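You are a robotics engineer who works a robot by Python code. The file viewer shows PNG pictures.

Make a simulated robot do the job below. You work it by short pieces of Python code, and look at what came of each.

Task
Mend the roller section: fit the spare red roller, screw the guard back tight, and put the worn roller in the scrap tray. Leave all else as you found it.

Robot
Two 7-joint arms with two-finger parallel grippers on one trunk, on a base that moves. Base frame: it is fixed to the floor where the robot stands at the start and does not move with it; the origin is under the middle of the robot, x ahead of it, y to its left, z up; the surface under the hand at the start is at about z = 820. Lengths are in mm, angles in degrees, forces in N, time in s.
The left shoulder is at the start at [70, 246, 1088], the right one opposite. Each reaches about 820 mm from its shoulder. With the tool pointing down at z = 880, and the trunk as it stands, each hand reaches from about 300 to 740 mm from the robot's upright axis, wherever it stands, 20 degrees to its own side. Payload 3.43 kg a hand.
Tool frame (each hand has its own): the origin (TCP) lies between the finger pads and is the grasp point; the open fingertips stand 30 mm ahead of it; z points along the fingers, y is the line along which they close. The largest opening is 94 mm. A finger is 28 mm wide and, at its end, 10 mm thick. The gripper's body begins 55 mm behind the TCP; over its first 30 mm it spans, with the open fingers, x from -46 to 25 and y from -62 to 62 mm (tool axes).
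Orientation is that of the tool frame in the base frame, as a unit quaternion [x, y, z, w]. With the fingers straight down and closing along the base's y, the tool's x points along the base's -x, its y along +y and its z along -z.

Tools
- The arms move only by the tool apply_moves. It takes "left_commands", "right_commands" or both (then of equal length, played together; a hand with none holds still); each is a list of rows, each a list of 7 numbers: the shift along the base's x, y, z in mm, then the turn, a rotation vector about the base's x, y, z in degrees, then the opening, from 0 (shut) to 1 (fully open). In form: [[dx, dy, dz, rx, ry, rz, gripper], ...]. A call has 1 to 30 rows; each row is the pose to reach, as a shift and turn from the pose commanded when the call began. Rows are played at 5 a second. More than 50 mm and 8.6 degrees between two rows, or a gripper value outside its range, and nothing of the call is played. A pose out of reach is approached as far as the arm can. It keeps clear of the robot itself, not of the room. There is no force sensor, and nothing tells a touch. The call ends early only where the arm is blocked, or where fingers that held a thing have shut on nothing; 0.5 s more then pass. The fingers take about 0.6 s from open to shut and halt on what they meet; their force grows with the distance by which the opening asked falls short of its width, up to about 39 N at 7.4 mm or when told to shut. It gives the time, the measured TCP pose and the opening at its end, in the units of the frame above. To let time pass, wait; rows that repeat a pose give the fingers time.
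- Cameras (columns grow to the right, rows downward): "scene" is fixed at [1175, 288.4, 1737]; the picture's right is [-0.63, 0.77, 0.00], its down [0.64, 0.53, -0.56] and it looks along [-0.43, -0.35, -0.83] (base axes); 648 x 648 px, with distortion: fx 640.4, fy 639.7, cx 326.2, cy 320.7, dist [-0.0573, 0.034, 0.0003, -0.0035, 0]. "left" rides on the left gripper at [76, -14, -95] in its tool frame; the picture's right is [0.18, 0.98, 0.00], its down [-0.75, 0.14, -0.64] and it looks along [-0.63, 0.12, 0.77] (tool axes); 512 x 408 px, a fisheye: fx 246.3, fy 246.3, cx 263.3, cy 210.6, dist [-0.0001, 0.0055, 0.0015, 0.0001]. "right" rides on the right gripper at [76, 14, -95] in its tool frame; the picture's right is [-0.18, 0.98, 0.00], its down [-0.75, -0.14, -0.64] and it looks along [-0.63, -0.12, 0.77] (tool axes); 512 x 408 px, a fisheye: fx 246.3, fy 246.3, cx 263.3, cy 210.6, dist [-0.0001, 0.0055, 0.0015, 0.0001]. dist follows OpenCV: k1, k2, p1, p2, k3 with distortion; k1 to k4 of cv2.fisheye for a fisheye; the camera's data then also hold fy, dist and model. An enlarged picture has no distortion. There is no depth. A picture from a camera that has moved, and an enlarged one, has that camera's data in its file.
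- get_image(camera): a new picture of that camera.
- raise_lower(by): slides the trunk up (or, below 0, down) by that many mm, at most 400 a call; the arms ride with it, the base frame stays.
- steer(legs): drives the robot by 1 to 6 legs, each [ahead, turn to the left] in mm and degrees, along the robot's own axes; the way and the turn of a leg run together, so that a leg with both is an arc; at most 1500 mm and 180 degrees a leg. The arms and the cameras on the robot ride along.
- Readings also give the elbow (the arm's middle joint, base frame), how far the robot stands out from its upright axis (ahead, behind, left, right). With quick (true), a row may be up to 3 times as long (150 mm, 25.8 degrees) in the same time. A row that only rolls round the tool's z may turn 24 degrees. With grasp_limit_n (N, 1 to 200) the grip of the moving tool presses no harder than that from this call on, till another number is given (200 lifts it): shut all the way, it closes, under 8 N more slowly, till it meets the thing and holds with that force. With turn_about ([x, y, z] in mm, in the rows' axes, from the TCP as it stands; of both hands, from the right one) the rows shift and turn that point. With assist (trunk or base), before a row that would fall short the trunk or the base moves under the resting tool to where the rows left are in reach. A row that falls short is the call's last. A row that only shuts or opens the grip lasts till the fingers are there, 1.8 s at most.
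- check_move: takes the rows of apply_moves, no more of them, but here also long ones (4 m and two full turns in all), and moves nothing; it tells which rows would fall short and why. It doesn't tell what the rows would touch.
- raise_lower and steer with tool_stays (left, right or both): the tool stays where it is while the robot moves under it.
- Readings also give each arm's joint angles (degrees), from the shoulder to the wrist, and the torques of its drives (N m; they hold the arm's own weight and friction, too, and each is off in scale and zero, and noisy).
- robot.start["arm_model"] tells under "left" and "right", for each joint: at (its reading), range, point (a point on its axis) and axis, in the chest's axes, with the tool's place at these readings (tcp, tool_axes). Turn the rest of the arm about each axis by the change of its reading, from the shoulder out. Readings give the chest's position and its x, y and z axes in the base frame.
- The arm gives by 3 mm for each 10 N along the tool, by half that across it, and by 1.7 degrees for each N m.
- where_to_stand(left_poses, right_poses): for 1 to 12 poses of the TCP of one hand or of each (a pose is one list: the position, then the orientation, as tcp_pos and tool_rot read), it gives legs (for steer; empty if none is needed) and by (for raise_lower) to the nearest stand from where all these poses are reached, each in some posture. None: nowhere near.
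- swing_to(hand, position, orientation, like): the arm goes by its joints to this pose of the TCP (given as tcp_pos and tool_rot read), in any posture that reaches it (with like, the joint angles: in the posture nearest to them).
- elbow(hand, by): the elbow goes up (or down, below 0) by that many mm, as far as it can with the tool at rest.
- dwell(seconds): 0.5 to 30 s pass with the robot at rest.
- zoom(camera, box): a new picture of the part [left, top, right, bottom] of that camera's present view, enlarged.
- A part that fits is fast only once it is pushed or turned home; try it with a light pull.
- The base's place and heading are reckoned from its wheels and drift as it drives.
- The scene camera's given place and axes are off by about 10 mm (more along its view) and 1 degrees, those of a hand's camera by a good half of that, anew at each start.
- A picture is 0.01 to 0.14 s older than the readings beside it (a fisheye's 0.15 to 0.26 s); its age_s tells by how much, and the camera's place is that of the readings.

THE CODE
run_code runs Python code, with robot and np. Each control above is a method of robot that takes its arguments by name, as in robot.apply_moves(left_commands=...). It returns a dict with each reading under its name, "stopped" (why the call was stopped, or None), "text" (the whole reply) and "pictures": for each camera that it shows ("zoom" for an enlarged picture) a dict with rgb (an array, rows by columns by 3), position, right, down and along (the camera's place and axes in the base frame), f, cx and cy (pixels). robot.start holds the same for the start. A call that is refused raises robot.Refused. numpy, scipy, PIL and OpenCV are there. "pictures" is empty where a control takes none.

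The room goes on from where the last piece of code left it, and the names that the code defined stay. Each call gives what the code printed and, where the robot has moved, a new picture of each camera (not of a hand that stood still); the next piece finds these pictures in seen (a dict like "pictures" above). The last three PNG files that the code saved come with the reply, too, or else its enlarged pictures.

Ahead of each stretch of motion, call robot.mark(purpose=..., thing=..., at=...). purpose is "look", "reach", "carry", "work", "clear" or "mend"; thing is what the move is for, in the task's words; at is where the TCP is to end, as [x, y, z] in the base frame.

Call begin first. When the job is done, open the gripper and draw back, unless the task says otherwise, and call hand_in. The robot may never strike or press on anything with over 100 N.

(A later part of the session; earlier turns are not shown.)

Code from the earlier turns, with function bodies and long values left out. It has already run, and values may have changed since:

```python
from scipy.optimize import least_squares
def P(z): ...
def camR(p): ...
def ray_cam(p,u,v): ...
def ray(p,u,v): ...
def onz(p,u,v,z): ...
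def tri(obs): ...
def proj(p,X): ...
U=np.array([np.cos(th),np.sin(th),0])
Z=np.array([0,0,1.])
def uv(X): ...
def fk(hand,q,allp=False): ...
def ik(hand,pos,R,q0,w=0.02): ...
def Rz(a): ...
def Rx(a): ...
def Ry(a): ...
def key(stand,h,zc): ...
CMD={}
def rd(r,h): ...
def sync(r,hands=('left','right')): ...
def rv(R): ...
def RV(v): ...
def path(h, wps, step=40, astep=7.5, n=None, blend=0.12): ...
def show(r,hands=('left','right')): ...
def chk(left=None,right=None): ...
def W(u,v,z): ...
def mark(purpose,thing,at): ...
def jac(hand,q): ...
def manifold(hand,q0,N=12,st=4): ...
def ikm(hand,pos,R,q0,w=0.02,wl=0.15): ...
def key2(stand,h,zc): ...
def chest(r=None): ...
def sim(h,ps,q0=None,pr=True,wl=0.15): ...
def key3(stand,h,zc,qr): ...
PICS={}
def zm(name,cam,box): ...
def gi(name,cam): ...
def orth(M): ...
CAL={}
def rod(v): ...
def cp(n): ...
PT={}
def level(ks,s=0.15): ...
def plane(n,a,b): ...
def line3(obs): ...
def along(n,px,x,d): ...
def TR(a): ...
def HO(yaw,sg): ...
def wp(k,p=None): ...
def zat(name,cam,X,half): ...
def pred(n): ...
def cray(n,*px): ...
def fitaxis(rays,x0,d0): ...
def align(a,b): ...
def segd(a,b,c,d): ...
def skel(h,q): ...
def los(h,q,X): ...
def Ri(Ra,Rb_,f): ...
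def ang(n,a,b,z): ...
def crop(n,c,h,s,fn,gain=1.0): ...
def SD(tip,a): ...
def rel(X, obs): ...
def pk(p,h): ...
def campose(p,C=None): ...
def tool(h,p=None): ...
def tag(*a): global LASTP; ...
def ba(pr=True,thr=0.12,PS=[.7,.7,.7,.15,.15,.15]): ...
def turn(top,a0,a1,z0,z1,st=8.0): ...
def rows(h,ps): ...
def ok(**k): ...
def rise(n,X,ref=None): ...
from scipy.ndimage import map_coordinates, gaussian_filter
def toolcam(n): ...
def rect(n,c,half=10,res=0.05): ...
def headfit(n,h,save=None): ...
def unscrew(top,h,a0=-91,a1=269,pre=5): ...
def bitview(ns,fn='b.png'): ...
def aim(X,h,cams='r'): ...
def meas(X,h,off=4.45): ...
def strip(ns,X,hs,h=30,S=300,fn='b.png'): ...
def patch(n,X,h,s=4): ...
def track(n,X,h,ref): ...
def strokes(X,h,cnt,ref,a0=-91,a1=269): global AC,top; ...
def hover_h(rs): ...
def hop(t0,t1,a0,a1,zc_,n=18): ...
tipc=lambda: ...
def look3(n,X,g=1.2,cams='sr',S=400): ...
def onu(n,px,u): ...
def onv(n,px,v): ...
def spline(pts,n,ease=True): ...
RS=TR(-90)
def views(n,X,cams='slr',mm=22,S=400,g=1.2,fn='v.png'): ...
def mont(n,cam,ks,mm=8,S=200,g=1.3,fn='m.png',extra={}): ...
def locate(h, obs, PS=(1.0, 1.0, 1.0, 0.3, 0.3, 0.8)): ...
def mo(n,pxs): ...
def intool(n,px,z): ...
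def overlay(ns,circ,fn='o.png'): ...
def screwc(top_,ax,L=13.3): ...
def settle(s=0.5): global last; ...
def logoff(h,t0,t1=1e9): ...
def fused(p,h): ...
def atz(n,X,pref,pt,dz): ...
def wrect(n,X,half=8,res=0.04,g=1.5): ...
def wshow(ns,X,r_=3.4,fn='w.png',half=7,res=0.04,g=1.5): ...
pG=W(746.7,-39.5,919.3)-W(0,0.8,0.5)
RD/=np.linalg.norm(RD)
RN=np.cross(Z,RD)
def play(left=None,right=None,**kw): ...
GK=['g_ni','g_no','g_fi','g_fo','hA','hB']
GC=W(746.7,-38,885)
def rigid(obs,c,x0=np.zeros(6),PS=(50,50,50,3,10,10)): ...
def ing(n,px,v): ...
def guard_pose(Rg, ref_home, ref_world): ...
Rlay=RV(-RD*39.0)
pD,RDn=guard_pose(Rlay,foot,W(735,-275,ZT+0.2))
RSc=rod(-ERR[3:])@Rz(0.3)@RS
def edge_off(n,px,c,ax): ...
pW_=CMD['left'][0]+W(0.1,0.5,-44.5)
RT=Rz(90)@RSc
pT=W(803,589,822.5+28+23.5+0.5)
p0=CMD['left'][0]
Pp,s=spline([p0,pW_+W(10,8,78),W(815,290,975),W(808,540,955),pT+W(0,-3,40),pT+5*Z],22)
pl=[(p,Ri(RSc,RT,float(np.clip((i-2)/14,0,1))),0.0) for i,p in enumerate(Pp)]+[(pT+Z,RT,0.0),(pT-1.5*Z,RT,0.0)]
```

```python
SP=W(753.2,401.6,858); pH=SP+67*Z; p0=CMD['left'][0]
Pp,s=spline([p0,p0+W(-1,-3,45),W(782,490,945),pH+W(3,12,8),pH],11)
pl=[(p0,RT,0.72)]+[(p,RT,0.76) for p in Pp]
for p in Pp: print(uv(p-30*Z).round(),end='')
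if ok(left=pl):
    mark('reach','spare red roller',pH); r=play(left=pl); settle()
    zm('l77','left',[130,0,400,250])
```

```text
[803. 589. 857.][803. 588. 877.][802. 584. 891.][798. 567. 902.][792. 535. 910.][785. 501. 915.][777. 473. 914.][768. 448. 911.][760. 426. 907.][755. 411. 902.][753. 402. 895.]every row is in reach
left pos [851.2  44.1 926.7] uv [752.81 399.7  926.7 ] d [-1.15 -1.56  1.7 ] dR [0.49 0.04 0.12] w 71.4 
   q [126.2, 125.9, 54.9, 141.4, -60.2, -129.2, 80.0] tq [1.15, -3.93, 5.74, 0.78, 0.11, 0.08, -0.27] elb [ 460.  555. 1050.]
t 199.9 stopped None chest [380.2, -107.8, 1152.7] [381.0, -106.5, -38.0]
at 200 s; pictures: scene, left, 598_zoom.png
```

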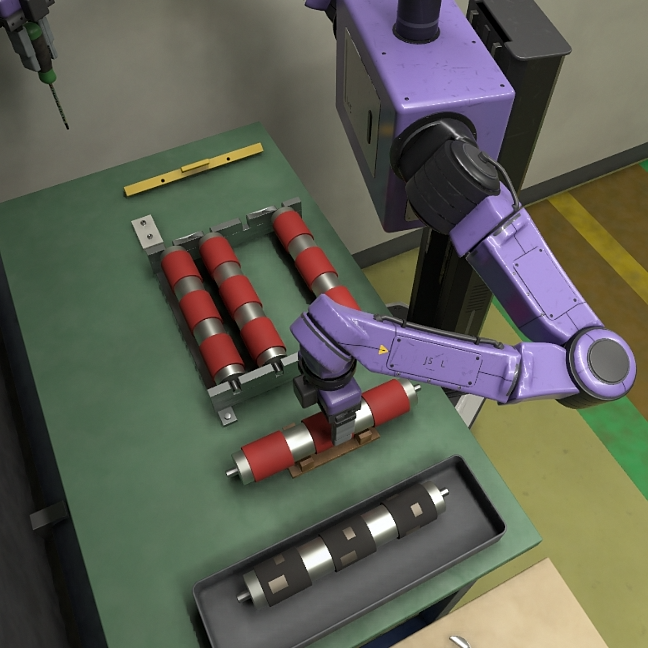

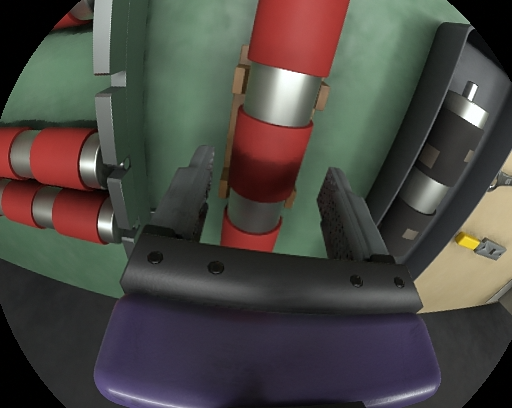

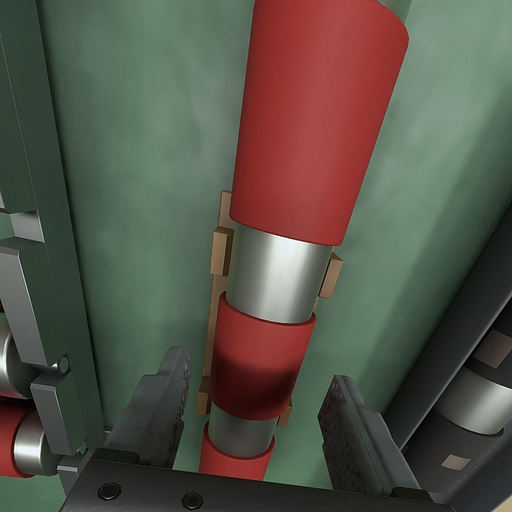

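```python
def rollfit(n,Ls,Rs,rings):
    p=toolcam(n)
    def f(v):
        c=np.array([0,v[0],v[1]]); ax=np.array([1,v[2],0.]); out=[]
        for pxs,sg in ((Ls,1),(Rs,-1)):
            for px in pxs:
                o,d=ray(p,*px); nn=np.cross(ax,d); nn/=np.linalg.norm(nn); out.append(abs((o-c)@nn)-28)
        return out
    r=least_squares(f,[0,40,0]); v=r.x; xs=[]
    for px in rings:
        o,d=ray(p,*px); s=np.linspace(50,300,5001); X=o+s[:,None]*d; xs.append(X[np.argmax(np.hypot(X[:,1]-v[0]-v[2]*X[:,0],X[:,2]-v[1])<28)][0])
    print(n,'y,z',v[:2],'yaw',round(np.degrees(v[2]),2),'res',r.fun,'ring x',np.array(xs)); return v,xs
rollfit('l71',[(238,0),(224,138),(213,238),(202,350)],[(411,0),(358,168),(327,259),(295,364)],[(291,160),(275,260),(252,376)])
rollfit('l72',[(240,0),(220,220),(210,332)],[(473,0),(374,258),(333,358)],[(295,251),(275,362),(252,474)])
v,xs=rollfit('l77',[(254,5),(229,212),(219,300),(211,392),(200,470)],[(408,45),(341,242),(316,320),(288,408),(264,478)],[(285,239),(270,320),(250,419)])
```

```text
l71 y,z [ 0.25 65.99] yaw -0.4 res [-0.06 -0.12  0.2  -0.03 -0.02  0.27 -0.52  0.26] ring x [ 67.59  32.62 -29.24]
l72 y,z [ 0.59 23.17] yaw -0.31 res [ 0.14  0.02 -0.17 -0.01  0.38 -0.38] ring x [ 66.88  31.33 -30.39]
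l77 y,z [ 0.84 71.44] yaw 0.14 res [ 0.04  0.51  0.49 -1.22  0.13  0.58 -0.37 -0.15  0.34 -0.46] ring x [ 63.96  29.52 -33.37]
at 200 s; pictures: none, as the robot has not moved
```

```python
p0=CMD['left'][0]; pS=p0+RT@np.array([-3.1,0.3,48.3]); RT2=Rz(-0.4)@RT; print(uv(pS))
pl=path('left',[(pS+25*Z,RT2,0.72),(pS,RT2,0.68)],step=16)+[(pS,RT2,0.0)]
if ok(left=pl):
    mark('reach','spare red roller',pS); r=play(left=pl)
    if 53<r['left_gripper_width']<57:
        pF=pW_+W(-0.6,0,0)
        Pp,s=spline([pS,pS+W(3,0,45),W(790,370,965),W(815,290,975),pF+W(22,20,86),pF+W(0,0,66),pF+34*Z],24)
        pl=[(p,Ri(RT2,RSc,float(np.clip((i-6)/12,0,1))),0.0) for i,p in enumerate(Pp)]
        for p,R_,g in pl: print(uv(p+R_@[0,0,51.2]).round(),end='')
        sim('left',pl[3::4]); chk(left=pl)
    zm('l78','left',[130,0,400,250])
```

```text
[756.74 401.81 876.73]
every row is in reach
left pos [855.9  43.2 876.6] uv [757.45 400.87 876.6 ] d [ 0.24 -1.15 -0.13] dR [0.52 0.15 0.04] w 55.2 
   q [130.2, 129.0, 43.0, 138.0, -73.7, -122.9, 72.8] tq [0.95, -5.23, 5.98, 1.48, 0.08, 0.0, -0.23] elb [ 457.  542. 1026.]
t 202.9 stopped None chest [380.8, -107.8, 1151.4] [381.0, -106.5, -38.0]
[757. 402. 834.][758. 402. 845.][759. 402. 858.][760. 402. 871.][766. 398. 886.][777. 388. 901.][788. 374. 912.][796. 357. 917.][804. 335. 920.][811. 311. 923.][815. 290. 924.][815. 270. 924.][808. 249. 924.][797. 226. 923.][783. 205. 923.][768. 184. 923.][753. 166. 922.][739. 150. 921.][727. 138. 920.][714. 126. 911.][709. 122. 900.][709. 122. 889.][709. 122. 878.][709. 122. 869.][760. 402. 922.] [ 128.  125.   53.  140.  -62. -128.   78.] 0.0 el [ 466.  555. 1047.]
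[795. 357. 968.] [ 131.  107.   54.  137.  -51. -125.   82.] 0.0 el [ 543.  572. 1097.]
[815. 271. 975.] [ 126.   84.   56.  134.  -52. -107.   59.] 0.0 el [ 631.  554. 1170.]
[768. 185. 974.] [120.  67.  62. 140. -53. -97.  44.] 0.0 el [ 693.  511. 1208.]
[714. 127. 962.] [115.  53.  68. 143. -56. -91.  37.] 0.0 el [ 741.  455. 1223.]
[709. 122. 920.] [108.  50.  64. 143. -67. -87.  39.] 0.0 el [ 755.  443. 1203.]
every row is in reach
at 203 s; pictures: scene, left, 603_zoom.png
```

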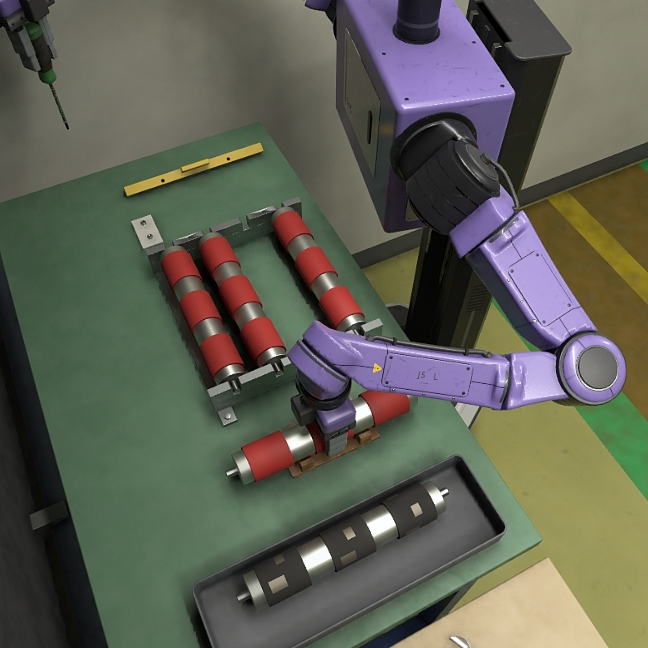

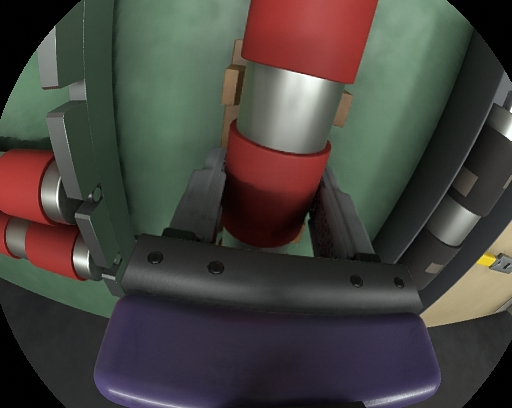

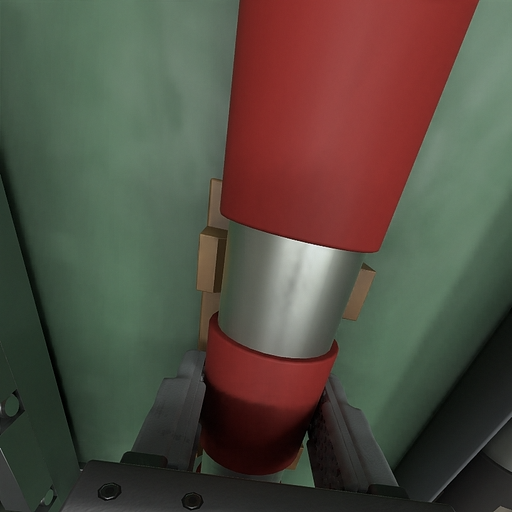

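```python
Pp,s=spline([pS,pS+W(3,0,45),W(790,370,965),W(815,290,975),pF+W(22,20,86),pF+W(1,1,66),pF+46*Z],23)
pl=[(p,Ri(RT2,RSc,float(np.clip((i-6)/12,0,1))),0.0) for i,p in enumerate(Pp)]
if ok(left=pl):
    mark('carry','spare red roller',pF); r=play(left=pl); settle()
    zm('l79','left',[130,0,400,250]); zat('s79','scene',W(709,280,890),54); zat('s79b','scene',W(709,-35,900),54)
```

```text
every row is in reach
left pos [ 694.2 -190.9  932. ] uv [709.84 120.37 932.  ] d [ 0.07 -1.83 -0.  ] dR [ 0.08 -0.02  0.2 ] w 55.2 
   q [117.7, 47.7, 58.7, 143.1, -63.2, -81.8, 36.6] tq [9.61, 0.44, 7.28, -2.12, 0.03, 0.05, -0.19] elb [ 751.  435. 1237.]
t 208.1 stopped None chest [381.3, -108.0, 1151.5] [381.0, -106.5, -38.0]
at 209 s; pictures: scene, left, 608_zoom.png, 610_zoom.png, 612_zoom.png
```

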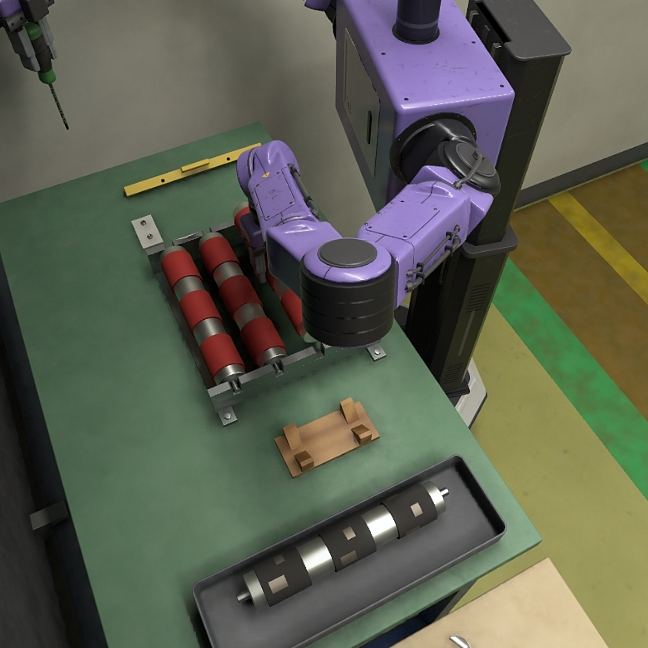

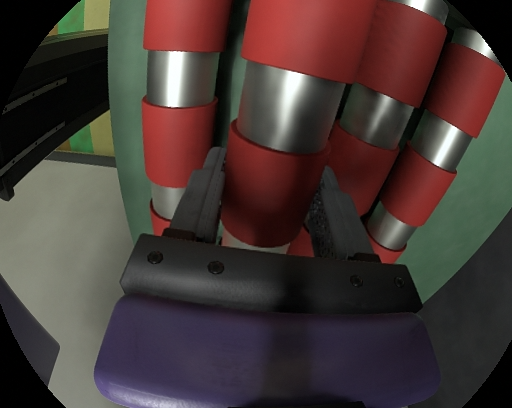

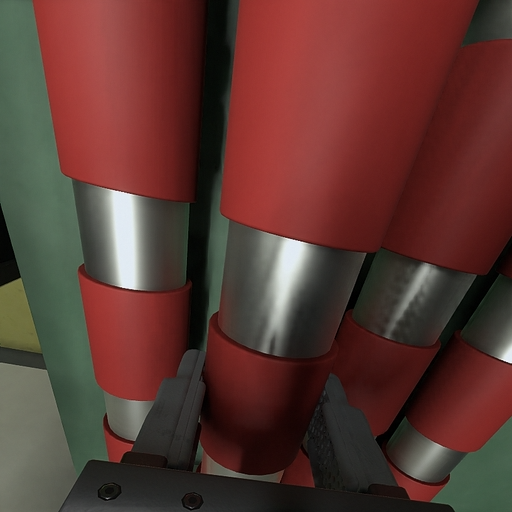

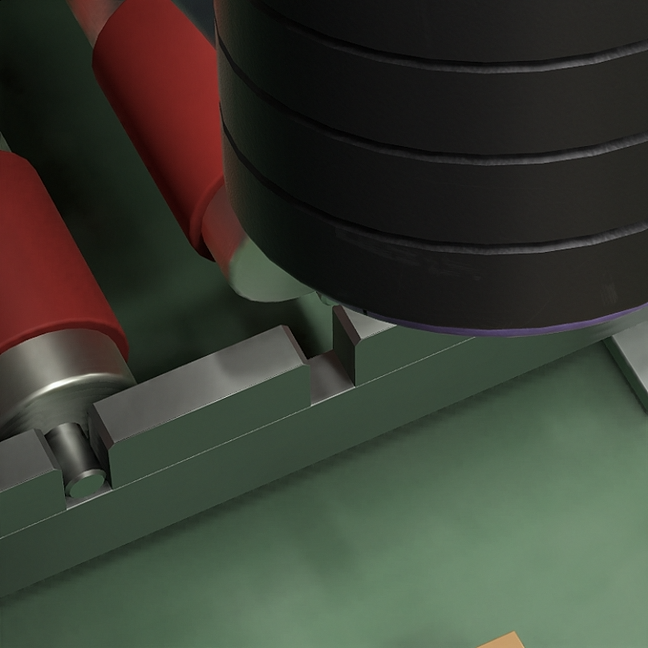

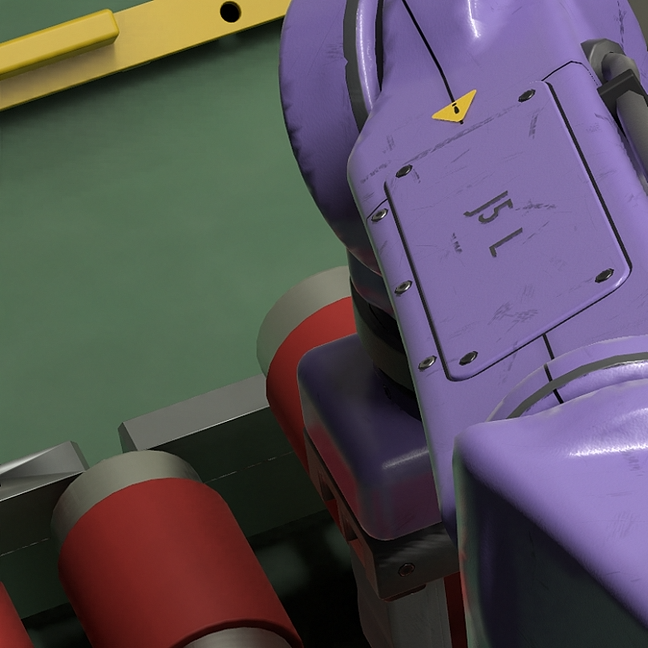

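```python
def cyl_res(n,c,ax,edges,rings,p=None):
    p=p or cp(n); out=[]
    for px in edges:
        o,d=ray(p,*px); nn=np.cross(ax,d); nn/=np.linalg.norm(nn); out.append(abs((o-c)@nn)-28)
    for px,x_,r_ in rings:
        o,d=ray(p,*px); a=np.cross(ax,Z); a/=np.linalg.norm(a); b=np.cross(ax,a); an=np.linspace(0,2*np.pi,2000); X=c+ax*x_+r_*(np.cos(an)[:,None]*a+np.sin(an)[:,None]*b)
        D=np.linalg.norm(np.cross(X-o,d),axis=1); Y=o+d*((c+ax*x_-o)@ax)/(d@ax); out.append(D.min()*np.sign(np.linalg.norm(Y-c-ax*x_)-r_))
    return out
key=pk(PICS['l79'],'left'); WRc=W(709.5,121.5,863.5)
def f(e):
    CAL[key]=e
    return np.r_[e/[1,1,1,.2,.2,.3]*0.3,cyl_res('l79',WRc-72.1*RD,RN,[(34,0),(61,168),(78,273),(95,388),(205,0),(195,200),(191,287)],[((128,193),66.4,28),((137,290),31,28),((130,400),-31,28)]),
        cyl_res('l79',WRc+72.1*RD,RN,[(489,270),(439,345)],[((430,265),66.4,28),((392,342),31,28)])]
r_=least_squares(f,np.zeros(6),diff_step=None,x_scale=1); CAL[key]=r_.x; print('corr',r_.x,r_.fun[6:])
def mk(v): ax=RN+RD*v[3]+Z*v[4]; return WRc+W(*v[:3]),ax/np.linalg.norm(ax)
def f(v): return cyl_res('l79',*mk(v),[(240,0),(221,210),(209,322),(201,440),(478,0),(382,246),(337,352),(303,450)],[((300,242),66.4,28),((277,358),31,28),((252,474),-31,28)])
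r_=least_squares(f,[0,0,46,0,0]); v=r_.x; print('hand only',v[:3],'yaw,pitch mm at ends',v[3:]*157,r_.fun)
print('nb',cyl_res('s79',WRc+72.1*RD,RN,[(130,345),(28,168)],[((60,322),129,28),((75,378),146,24.3)]),cyl_res('s79b',WRc+72.1*RD,RN,[(62,570),(230,510)],[((140,480),-129,28),((120,453),-146,24.3),((52,520),-146,24.3)]))
print('spare',cyl_res('s79',*mk(v),[(95,60),(190,240)],[((205,215),129,28),((270,302),146,24.3),((232,285),146,24.3)]),cyl_res('s79b',*mk(v),[(268,400),(305,475)],[((320,310),-129,28),((320,272),-146,24.3),((257,345),-146,24.3)]))
```

```text
corr [-0.22  0.01 -0.59  0.28  0.13  0.28] [-0.6  -0.53 -0.51  0.43 -0.99 -0.44  0.13 -0.26 -0.26  0.43  0.63 -0.32 -0.04  0.19]
hand only [ 1.    3.   47.63] yaw,pitch mm at ends [-3.19 -0.17] [-0.28 -0.13  0.76 -0.2   0.19  0.27 -1.04  0.73  0.08  0.01 -0.13]
nb [np.float64(0.2800397797138032), np.float64(-1.2714215250222374), np.float64(0.8685939263837202), np.float64(1.8090229827220792)] [np.float64(-1.9284381679998077), np.float64(-0.29790359400111655), np.float64(1.1325710239616091), np.float64(0.556593381326256), np.float64(0.05334919461973373)]
spare [np.float64(-4.095682561930673), np.float64(-1.4244742892681543), np.float64(-2.6096249956932356), np.float64(-1.8349140063669385), np.float64(-0.6509888626706679)] [np.float64(-4.537114153588128), np.float64(-2.6293613637865008), np.float64(0.45100445127098443), np.float64(0.9400073914439333), np.float64(-3.099279086569221)]
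at 209 s; pictures: none, as the robot has not moved
```

```python
def redness(n):
    f=PICS[n]['rgb'].astype(float); return gaussian_filter(np.clip(((f[...,0]-f[...,1])/(f[...,0]+f[...,1]+12)-0.08)/0.3,0,1),0.8)
SL=[(-128.6,-66.4),(-31,31),(66.4,128.6)]
def samples(p,c,ax,rad=28,gx=0):
    o=p['position']; w=o-c-ax*((o-c)@ax); D=np.linalg.norm(w); w/=D; s=np.cross(ax,w); al=np.arccos(rad/D); X=[];Nn=[]
    for a,b in SL:
        for sg in (1,-1):
            nr=w*np.cos(al)+sg*s*np.sin(al)
            for x_ in np.linspace(a+4,b-4,12): X.append(c+ax*x_+rad*nr); Nn.append(nr)
        for x_,sg in ((a,-1),(b,1)):
            for an in np.linspace(-.7,.7,9)*al: X.append(c+ax*(x_+sg*gx)+(rad-.4)*(w*np.cos(an)+s*np.sin(an))); Nn.append(ax*sg if (o-c-ax*x_)@ax*sg<0 else ax*np.nan)
    return np.array(X),np.array(Nn)
def edgeobs(n,c,ax,rng=3.0):
    p=cp(n); m=redness(n); X,Nn=samples(p,c,ax); good=np.isfinite(Nn[:,0])&((X-p['position'])@p['along']>20); Nn=np.nan_to_num(Nn,nan=1)
    q=proj(p,X); dn=proj(p,X+Nn)-q; out=[]; s=np.linspace(-rng-1.5,rng+1.5,91); H,Wd=m.shape
    for i in np.where(good)[0]:
        pts=q[i]+s[:,None]*dn[i]
        if pts.min()<1 or pts.max()>H-2: continue
        pr=map_coordinates(m,[pts[:,1],pts[:,0]],order=1)
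        if pr[:8].mean()<0.7 or pr[-8:].mean()>0.25: continue
        k=np.argmax(pr<0.5); out.append((i,pts[k],dn[i]/(dn[i]@dn[i])))
    return out
zm('l79b','left',[120,0,260,240]); zm('l79c','left',[310,0,510,250])
ns=['l79','l79b','l79c','s79','s79b']; x=np.r_[np.zeros(6),0,0,46,0,0,0,0,0,28,0]
def rollers(x):
    sh=W(*x[11:14]); c,ax=mk(x[6:11]*[1,1,1,1/157,1/157]); return [(WRc+sh+RD*k*72.1,RN) for k in (-1,1,2)]+[(c+sh,ax)]
for it in range(3):
    CAL[key]=x[:6]; EO=[(n,j,edgeobs(n,*ro,rng=4 if it==0 else 2)) for n in ns for j,ro in enumerate(rollers(x))]; EO=[e for e in EO if e[2]]
    def f(x):
        CAL[key]=x[:6]; ro=rollers(x); res=[x[:6]/[1,1,1,.2,.2,.3]*0.5,x[11:14]*0.3]
        for n,j,ob_ in EO:
            p=cp(n); q=proj(p,samples(p,*ro[j],x[14],x[15])[0]); res.append([(q[i]-px)@dn for i,px,dn in ob_])
        return np.concatenate(res)
    r_=least_squares(f,x,loss='cauchy',f_scale=0.3); x=r_.x; CAL[key]=x[:6]
    print('hand',x[:6],'spare',x[6:11],'frame',x[11:],'med',np.median(abs(r_.fun)).round(2),[(n,j,len(o)) for n,j,o in EO if j==3])
```

```text
hand [-1.29  0.15  0.35 -0.2   0.12  0.4 ] spare [-1.2   2.84 47.59 -0.77 -1.84] frame [-0.14 -0.76  1.74 27.75 -0.4 ] med 0.15 [('l79', 3, 48), ('l79b', 3, 36), ('l79c', 3, 54), ('s79', 3, 12), ('s79b', 3, 9)]
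hand [-0.9   0.21  1.36  0.01 -0.12  0.21] spare [-1.2   2.73 48.11 -1.09 -1.06] frame [ 0.26  0.25  2.1  27.84  0.11] med 0.11 [('l79', 3, 45), ('l79b', 3, 35), ('l79c', 3, 53), ('s79', 3, 13), ('s79b', 3, 9)]
hand [-0.63  0.33  1.15 -0.18  0.08  0.26] spare [-1.08  3.08 47.96 -1.37 -1.07] frame [ 0.31 -0.11  2.26 27.83 -0.2 ] med 0.1 [('l79', 3, 45), ('l79b', 3, 35), ('l79c', 3, 53), ('s79', 3, 13), ('s79b', 3, 9)]
at 209 s; pictures: 614_zoom.png, 615_zoom.png
```

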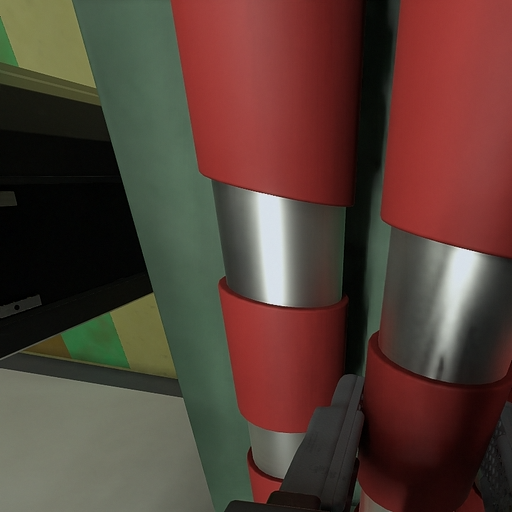

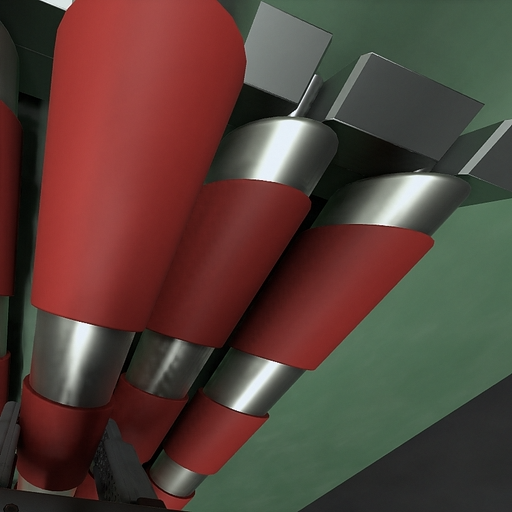

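```python
RF=RV(U*0.3)@Rz(-0.4)@RSc; pF2=CMD['left'][0]+W(1.0,-2.5,-48)
mark('carry','spare red roller',pF2)
r=play(left=[(pF2+z*Z,RF,0.0) for z in (45,39,32,26,21,17)])
dz=r['left_tcp_pos'][2]-CMD['left'][0][2]
if dz<2.5 and not r['stopped']:
    r=play(left=[(pF2+z*Z,RF,0.0) for z in (12,7,3,0,-2)]); r=settle(); print(r['left_joint torques'])
zm('l80','left',[130,0,400,250]); zat('s80','scene',W(709,280,890),54)
```

```text
left pos [ 694.1 -192.5  902.9] uv [710.42 118.88 902.9 ] d [ 0.12 -0.74  1.9 ] dR [ 0.25 -0.16 -0.07] w 55.2 
   q [112.5, 45.8, 56.9, 141.4, -70.3, -80.1, 37.6] tq [9.95, 0.61, 7.1, -1.72, 0.03, 0.02, -0.19] elb [ 761.  425. 1220.]
t 210.2 stopped None chest [381.2, -108.6, 1152.4] [381.0, -106.5, -38.0]
left pos [ 693.4 -193.6  884. ] uv [710.25 117.58 884.  ] d [-0.58 -1.84  2.  ] dR [ 0.05 -0.28 -0.07] w 55.2 
   q [110.0, 44.5, 55.1, 140.4, -74.8, -78.0, 38.1] tq [9.68, 0.69, 6.12, -1.15, 0.08, -0.11, -0.25] elb [ 766.  418. 1211.]
t 211.5 stopped None chest [380.6, -108.6, 1153.2] [381.0, -106.5, -38.0]
[9.47, 1.23, 6.25, -1.13, -0.15, -0.02, -0.3]
at 212 s; pictures: scene, left, 619_zoom.png, 621_zoom.png
```

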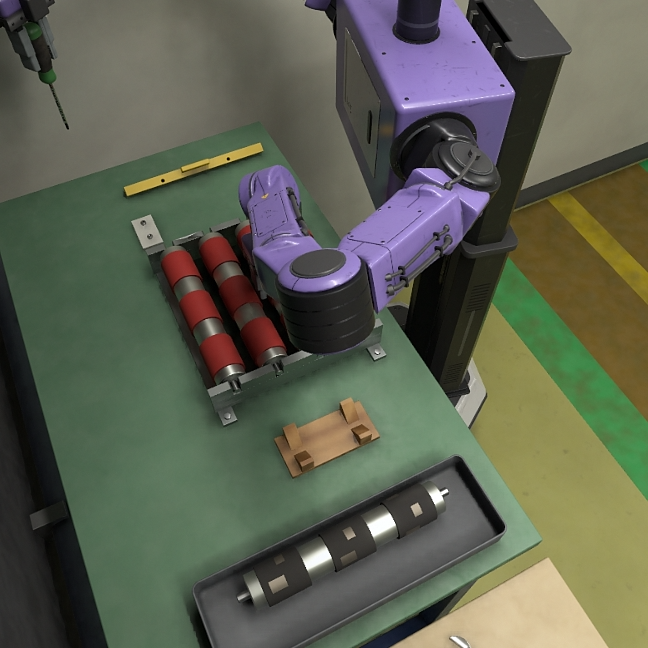

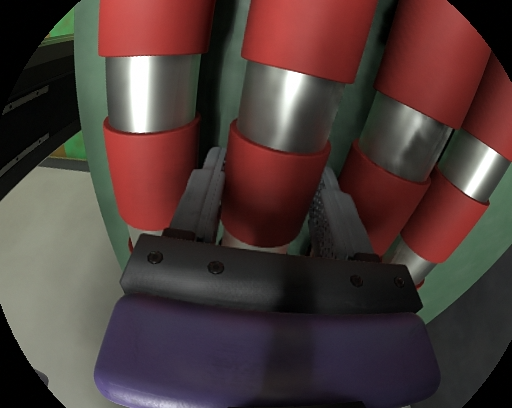

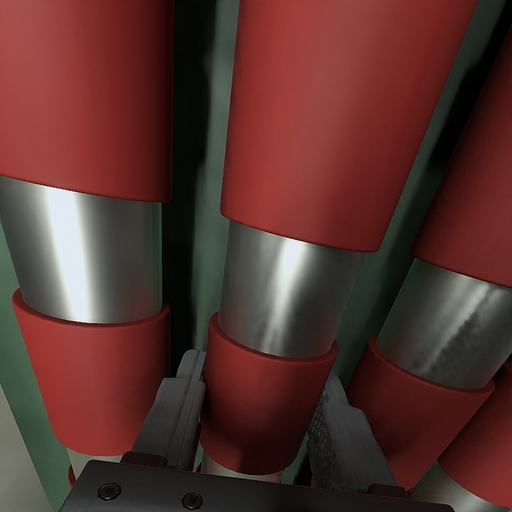

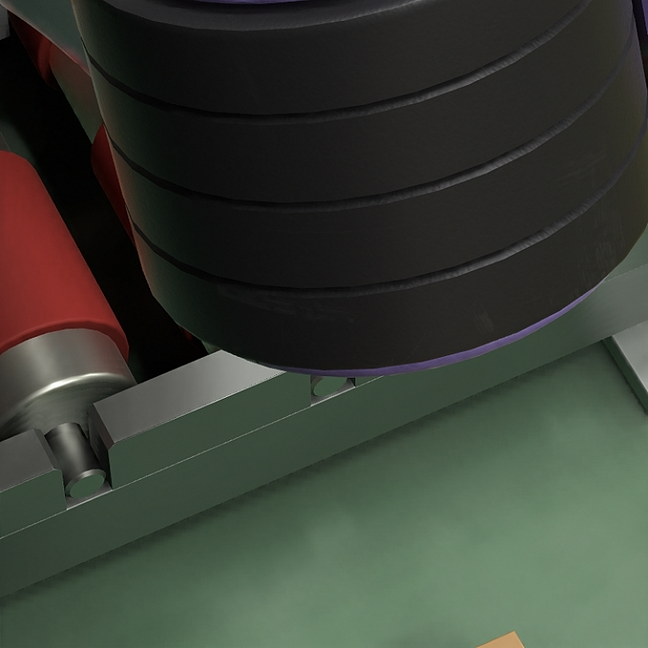

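```python
p0=CMD['left'][0]; RG2=Rlay@Rz(-0.1)@RSc; pD3=pD+W(0.5,0,-0.8)
Pp,s=spline([p0+40*Z,p0+W(2,-22,64),W(722,-70,958),pD3-RG2[:,2]*32+10*Z,pD3-RG2[:,2]*4],15)
pl=[(p0+1.5*Z,RF,0.655)]+[(p0+z*Z,RF,0.655) for z in (7,21,40)]+[(p,Ri(RF,RG2,float(np.clip((si-0.3)/0.6,0,1))),float(np.interp(si,[0.1,0.6],[0.655,0.82]))) for p,si in zip(Pp,s)]+[(pD3,RG2,0.82)]
for p,R_,g in pl[4:]: print(uv(p+R_@[14,0,30]).round(),uv(p+R_@[100,-18,-130]).round()[1:],end=';')
if ok(left=pl):
    mark('reach','guard',pD3); r=play(left=pl)
    zat('r81','right',W(800,-270,830),70); zm('s81','scene',[190,280,400,440])
```

```text
[711. 126. 903.] [ 212. 1063.];[712. 113. 916.] [ 199. 1075.];[713.  94. 919.] [ 180. 1079.];[715.  68. 922.] [ 154. 1082.];[716.  36. 925.] [ 123. 1085.];[718.  -1. 926.] [  98. 1078.];[720. -40. 926.] [  73. 1068.];[723. -78. 925.] [  50. 1054.];[ 726. -116.  918.] [  24. 1034.];[ 730. -152.  905.] [  -2. 1008.];[ 733. -184.  891.] [-25. 980.];[ 734. -209.  876.] [-44. 952.];[ 735. -225.  863.] [-57. 931.];[ 735. -234.  847.] [-66. 916.];[ 735. -240.  835.] [-72. 903.];[ 735. -242.  832.] [-74. 900.];every row is in reach
left pos [ 566.3 -523.6  864.8] uv [ 734.53 -235.21  864.8 ] d [-0.96 -0.96  1.17] dR [ 0.25 -0.4   0.4 ] w 75.4 
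   q [84.9, 0.8, 72.1, 91.5, -102.7, -41.2, 37.5] tq [12.35, 0.43, 8.55, -1.13, -0.11, 0.47, -0.23] elb [ 786.  201. 1115.]
t 216.5 stopped None chest [380.4, -108.8, 1152.5] [381.0, -106.5, -38.0]
at 217 s; pictures: scene, left, 626_zoom.png, 627_zoom.png
```

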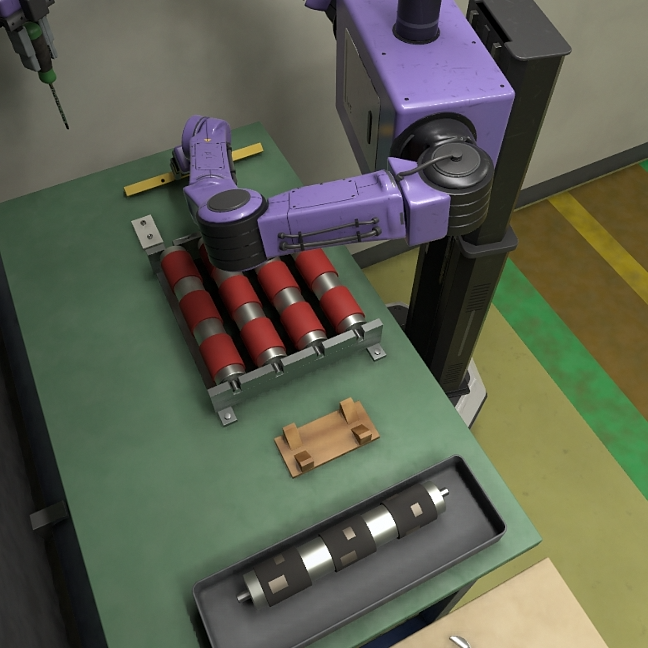

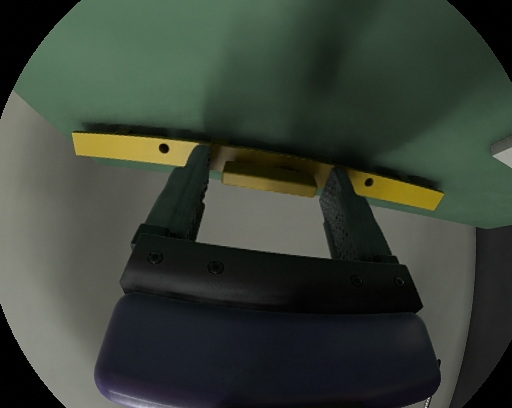

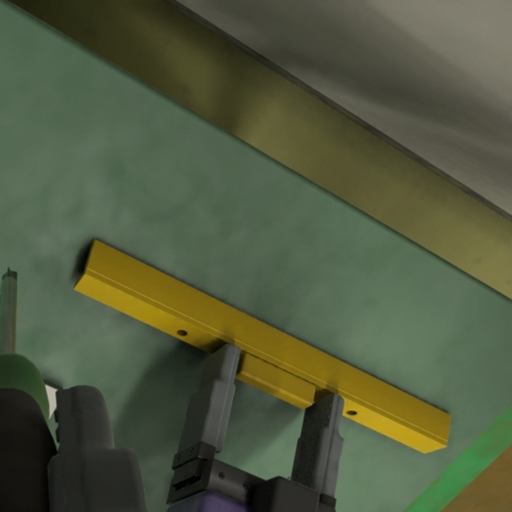

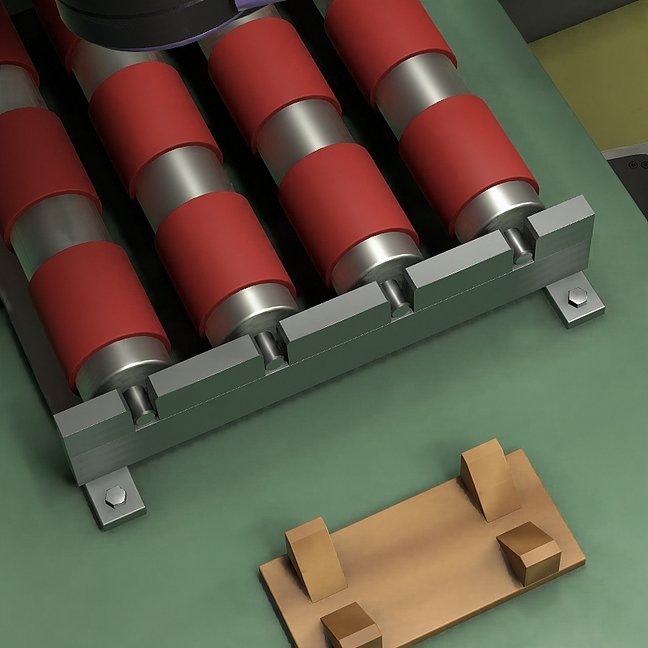

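```python
RG3=Rz(-0.1)@RSc; pGh=pG+W(0,-2.0,28)
Pp,s=spline([pD3,pD3+W(0,6,28),pGh+W(-3,-55,8),pGh],13)
pl=[(p,Ri(RG2,RG3,float(np.clip((si-0.1)/0.75,0,1))),0.0) for p,si in zip(Pp,s)]
r=play(left=[(pD3,RG2,0.0)],grasp_limit_n=25)
if 57<r['left_gripper_width']<62 and ok(left=pl):
    mark('carry','guard',pG); r=play(left=pl); settle()
    mont('m82','left',['r_ni','tA','tB','r_fi'],g=1.3,fn='n.png'); t,R=tool('left')
    mont('g82','left',GK,extra={k:t+R@RS.T@(PT[k]-pG-W(0,.8,.5)) for k in GK},g=1.2)
```

```text
left pos [ 566.2 -523.8  865.1] uv [ 734.52 -235.44  865.1 ] d [-1.06 -1.16  1.47] dR [ 0.34 -0.35  0.37] w 59.5 
   q [85.0, 0.8, 72.1, 91.5, -102.6, -41.2, 37.5] tq [12.72, 1.0, 8.56, -0.42, -0.06, 0.41, -0.25] elb [ 786.  201. 1115.]
t 217.5 stopped None chest [380.6, -108.9, 1152.5] [381.0, -106.5, -38.0]
every row is in reach
left pos [ 660.  -355.   948.5] uv [748.19 -42.81 948.5 ] d [ 1.14 -1.09  1.7 ] dR [-0.05 -0.24  0.05] w 59.5 
   q [110.6, 15.4, 70.2, 111.5, -52.5, -82.6, 37.3] tq [13.06, 3.82, 7.85, -3.31, 0.19, -0.11, -0.23] elb [ 790.  277. 1244.]
t 220.6 stopped None chest [380.3, -109.2, 1153.9] [381.0, -106.5, -38.0]
at 221 s; pictures: scene, left, n.png, m.png
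```

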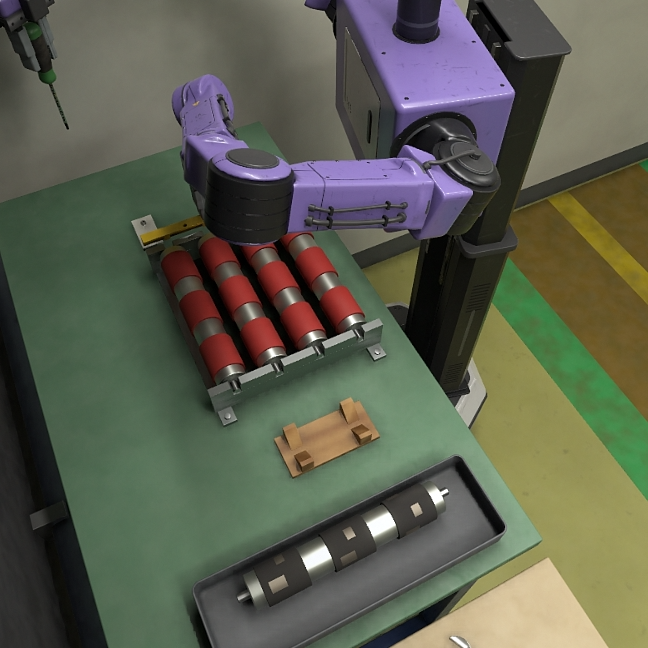

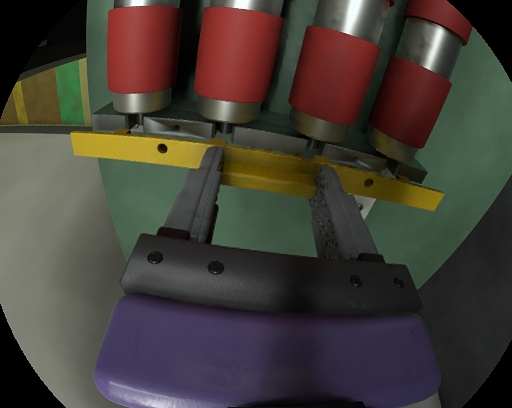

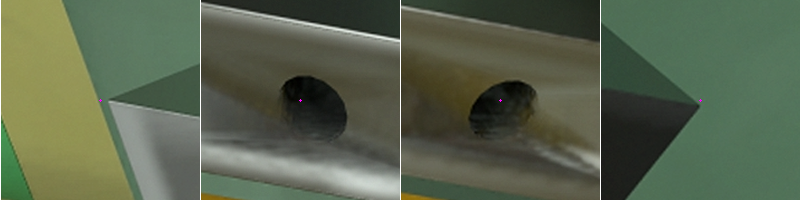

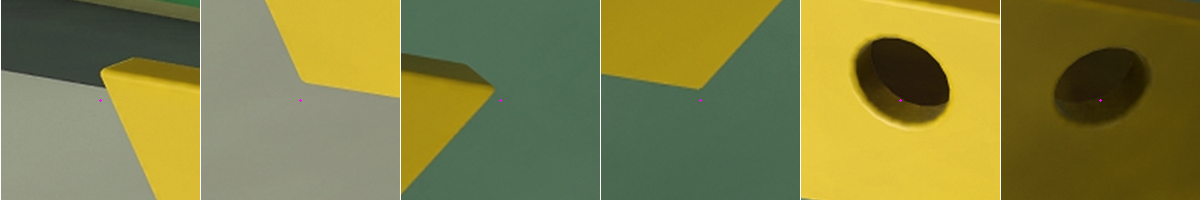

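```python
C0=W(746.85,-35.4,0)
def RL_(a,b,z): return C0+RD*a+RN*b+Z*z
PT.update(tA=RL_(-72,0,881),tB=RL_(72,0,881),hA=RL_(-72,0,885.1),hB=RL_(72,0,885.1),r_ni=RL_(-150,6.9,881),r_fi=RL_(150,6.9,881),g_ni=RL_(-149.7,6.7,885.0),g_fi=RL_(149.7,6.7,885.0),g_no=RL_(-149.7,-11.9,885.1),g_fo=RL_(149.7,-11.9,885.1))
t,R=locate('left',[('m82'+k,PT[k],px) for k,px in zip(['r_ni','tA','tB','r_fi'],[(108,101),(312,108),(503,109),(701,105)])])
ob_=[('g82'+k,PT[k],px) for k,px in zip(GK,[(100,72),(302,82),(495,89),(699,90),(901,82),(1103,87)])]
e=rigid(ob_,GC,np.r_[0,0,28,0,0,0.],PS=(50,50,50,2,10,10))
for k in ('hA','hB'): print(k,uv(GC+e[:3]+rod(e[3:])@(PT[k]-GC)-PT[k]))
zm('l82','left',[290,120,450,230])
```

```text
corr [-0.3   0.71 -0.05  0.02 -0.07  0.1 ] res mm [0.08 0.13 0.02 0.05]
true-cmd uv [ 0.29 -0.09  0.63] rot uv [ 0.13 -0.29  0.04] at tips [ 0.44 -0.02  0.63]
shift uv [ 0.16 -1.98 27.76] rot uv [-1.2  -0.17  0.16] res [0.05 0.09 0.13 0.19 0.04 0.07]
hA [ 0.15 -2.18 27.49]
hB [ 0.15 -1.77 27.92]
at 221 s; pictures: 646_zoom.png
```

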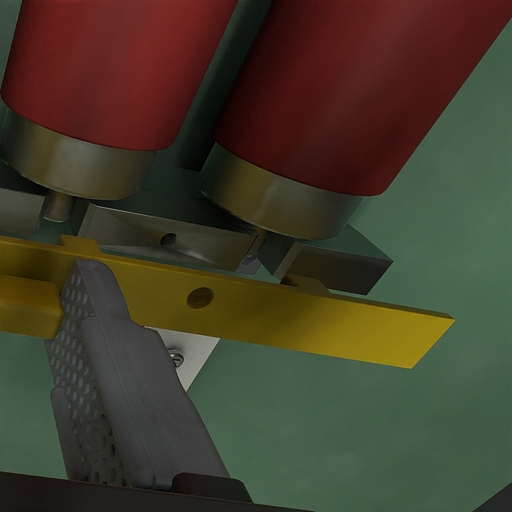

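```python
dR=rod(-e[3:]*0.7); p0,R0=CMD['left'][:2]; cg=GC+e[:3]; RG4=dR@R0; pG4=p0-e[:3]+(dR-np.eye(3))@(t-cg)
mark('carry','guard',pG4)
r=play(left=[(pG4+z*Z+RN*b,RG4,0.0) for z,b in ((24,-1.8),(17,-1.5),(11,-1.2),(7,-0.7),(3.5,-0.2),(1.2,0))]); settle()
mont('g83','left',['g_ni','g_no','g_fi','g_fo','hA','hB'],g=1.3)
```

```text
left pos [ 660.8 -353.4  922.2] uv [748.24 -41.02 922.2 ] d [ 1.4  -0.86  2.  ] dR [-0.04 -0.42  0.06] w 59.5 
   q [107.8, 14.3, 68.4, 110.8, -55.9, -81.6, 37.8] tq [12.47, 3.71, 8.17, -2.9, 0.1, 0.02, -0.21] elb [ 792.  266. 1228.]
t 222.6 stopped None chest [379.9, -107.4, 1152.2] [381.0, -106.5, -38.0]
at 223 s; pictures: scene, left, m.png
```

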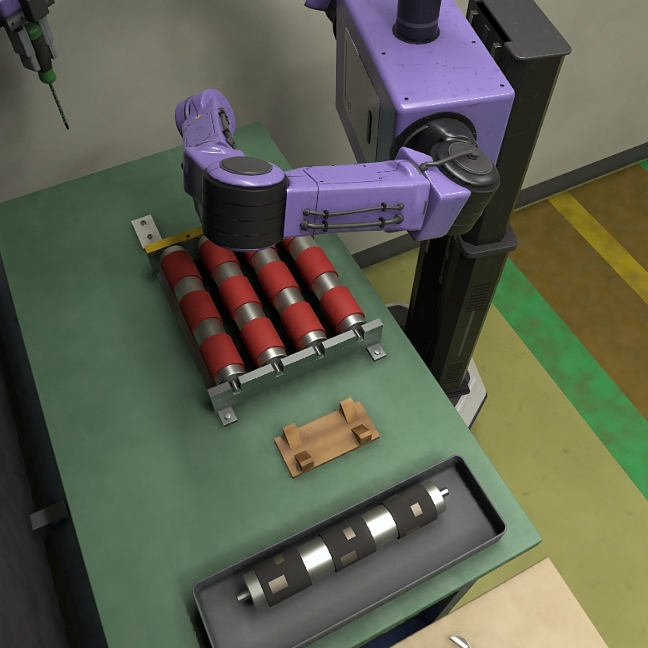

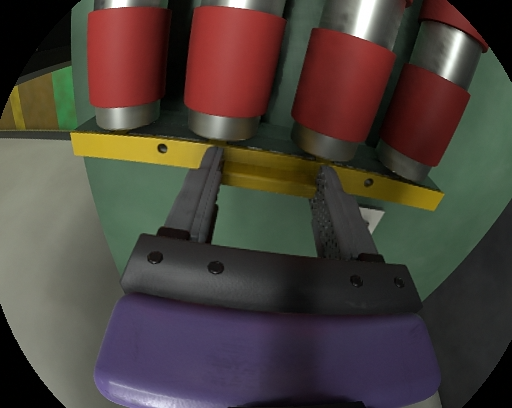

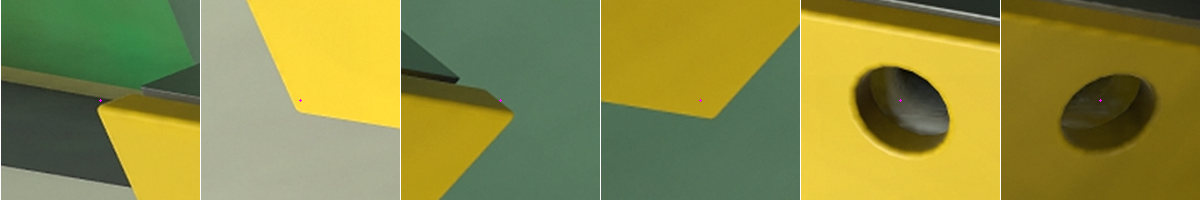

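```python
t,R=locate('left',[('g83g_ni',PT['r_ni'],(141,89)),('g83g_fi',PT['r_fi'],(460,78))])
ob_=[('g83'+k,PT[k],px) for k,px in zip(GK,[(97,108),(298,111),(514,115),(713,119),(901,110),(1109,114)])]
e=rigid(ob_,GC,np.r_[0,0,1.5,0,0,0.],PS=(50,50,50,1,10,10))
for k in ('hA','hB'): print(k,uv(GC+e[:3]+rod(e[3:])@(PT[k]-GC)-PT[k]))
if np.linalg.norm(e[:2])<1.2 and e[2]<3:
    pG5=CMD['left'][0]-e[:3]*[0.8,0.8,1]-0.8*Z
    r=play(left=[(pG5+1.3*Z,RG4,0.0),(pG5,RG4,0.0)]); settle()
    mont('g84','left',GK,g=1.3); mont('n84','scene',['g_fi','hB'],g=1.5,fn='n.png')
```

```text
corr [ 0.29  0.67  0.27  0.04 -0.03  0.06] res mm [0.04 0.04]
true-cmd uv [0.72 0.28 1.  ] rot uv [ 0.16 -0.31  0.01] at tips [0.88 0.36 1.  ]
shift uv [0.41 0.39 1.56] rot uv [-0.21 -0.11  0.03] res [0.05 0.1  0.08 0.12 0.06 0.04]
hA [0.41 0.36 1.41]
hB [0.41 0.43 1.68]
left pos [ 660.5 -353.2  919.9] uv [747.89 -40.97 919.9 ] d [ 1.53 -0.52  2.06] dR [ 0.09 -0.2   0.22] w 59.5 
   q [107.5, 14.2, 68.3, 110.5, -55.8, -81.4, 37.6] tq [12.23, 3.14, 6.87, -2.36, 0.05, -0.09, -0.21] elb [ 791.  270. 1233.]
t 223.9 stopped None chest [379.8, -107.5, 1152.3] [381.0, -106.5, -38.0]
at 224 s; pictures: scene, m.png, n.png
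```

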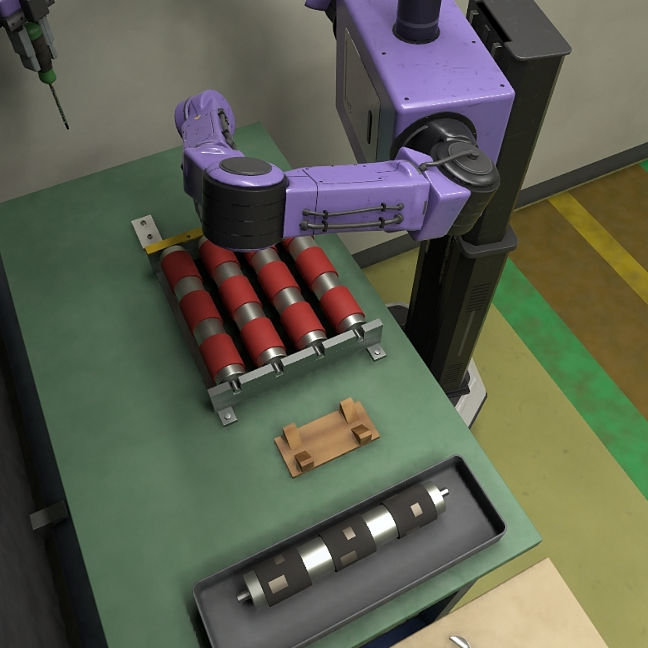

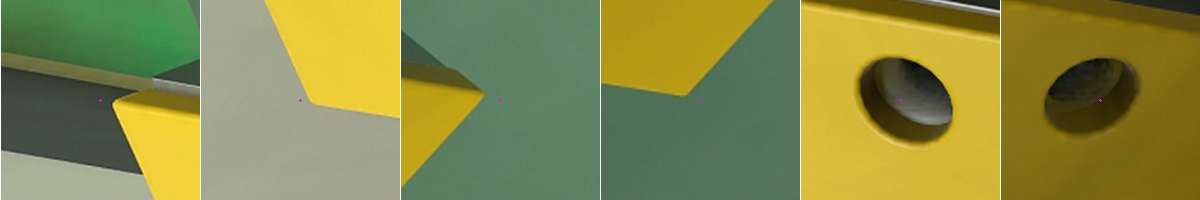

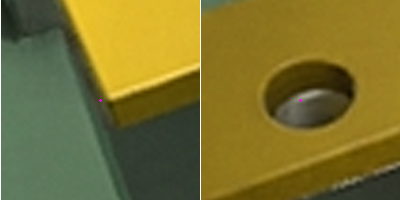

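```python
t,R=locate('left',[('g84g_ni',PT['r_ni'],(153,78)),('g84g_fi',PT['r_fi'],(450,65))])
ob_=[('g84'+k,PT[k],px) for k,px in zip(GK,[(112,103),(312,104),(486,94),(685,97),(904,100),(1093,97)])]
e=rigid(ob_,GC,np.r_[0,0,0,0,0,0.],PS=(50,50,.05,.1,.1,10))
print('scene hB',uv(onz(cp('n84hB'),309,94,885.1)-PT['hB']),'before',uv(onz(cp('n52hB'),497,95,885.1)-PT['hB']),'screw',uv(onz(cp('s7a'),346,409.3,889.3)-PT['hB']),'tA',uv(onz(cp('n68tA'),897,91,881)-PT['tA']))
wshow(['s84'] if zat('s84','scene',PT['hB'],54) else [],PT['hB'],r_=3.5)
```

```text
corr [ 0.1   0.34  1.63  0.03 -0.04  0.09] res mm [0.08 0.09]
true-cmd uv [ 0.67 -0.    2.35] rot uv [ 0.21 -0.17  0.09] at tips [0.76 0.11 2.35]
shift uv [-0.13 -0.3   0.04] rot uv [-0.   -0.01  0.15] res [0.41 0.44 0.37 0.44 0.18 0.37]
scene hB [-0.86 -0.29  0.  ] before [-0.03 -0.59  0.  ] screw [-0.19 -0.13  4.2 ] tA [-0.47 -1.    0.  ]
at 224 s; pictures: w.png
```

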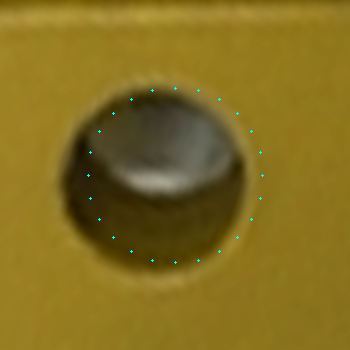

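```python
pG6=pG5+W(0.6,0.15,0.8)
r=play(left=[(pG6,RG4,0.0)]); settle()
zat('s85','scene',PT['hB'],54); wshow(['s84','s85'],PT['hB']+W(-0.19,-0.13,0),r_=3.75); mont('g85','left',['g_ni','g_fi','hA','hB'],g=1.3)
```

```text
left pos [ 660.5 -353.2  919.9] uv [747.89 -40.97 919.9 ] d [ 0.92 -0.4   1.26] dR [ 0.09 -0.2   0.22] w 59.5 
   q [107.5, 14.1, 68.2, 110.4, -55.7, -81.5, 37.6] tq [12.14, 2.71, 7.54, -3.19, -0.08, -0.08, -0.24] elb [ 791.  270. 1233.]
t 224.6 stopped None chest [379.8, -107.3, 1152.2] [381.0, -106.5, -38.0]
at 225 s; pictures: scene, w.png, m.png
```

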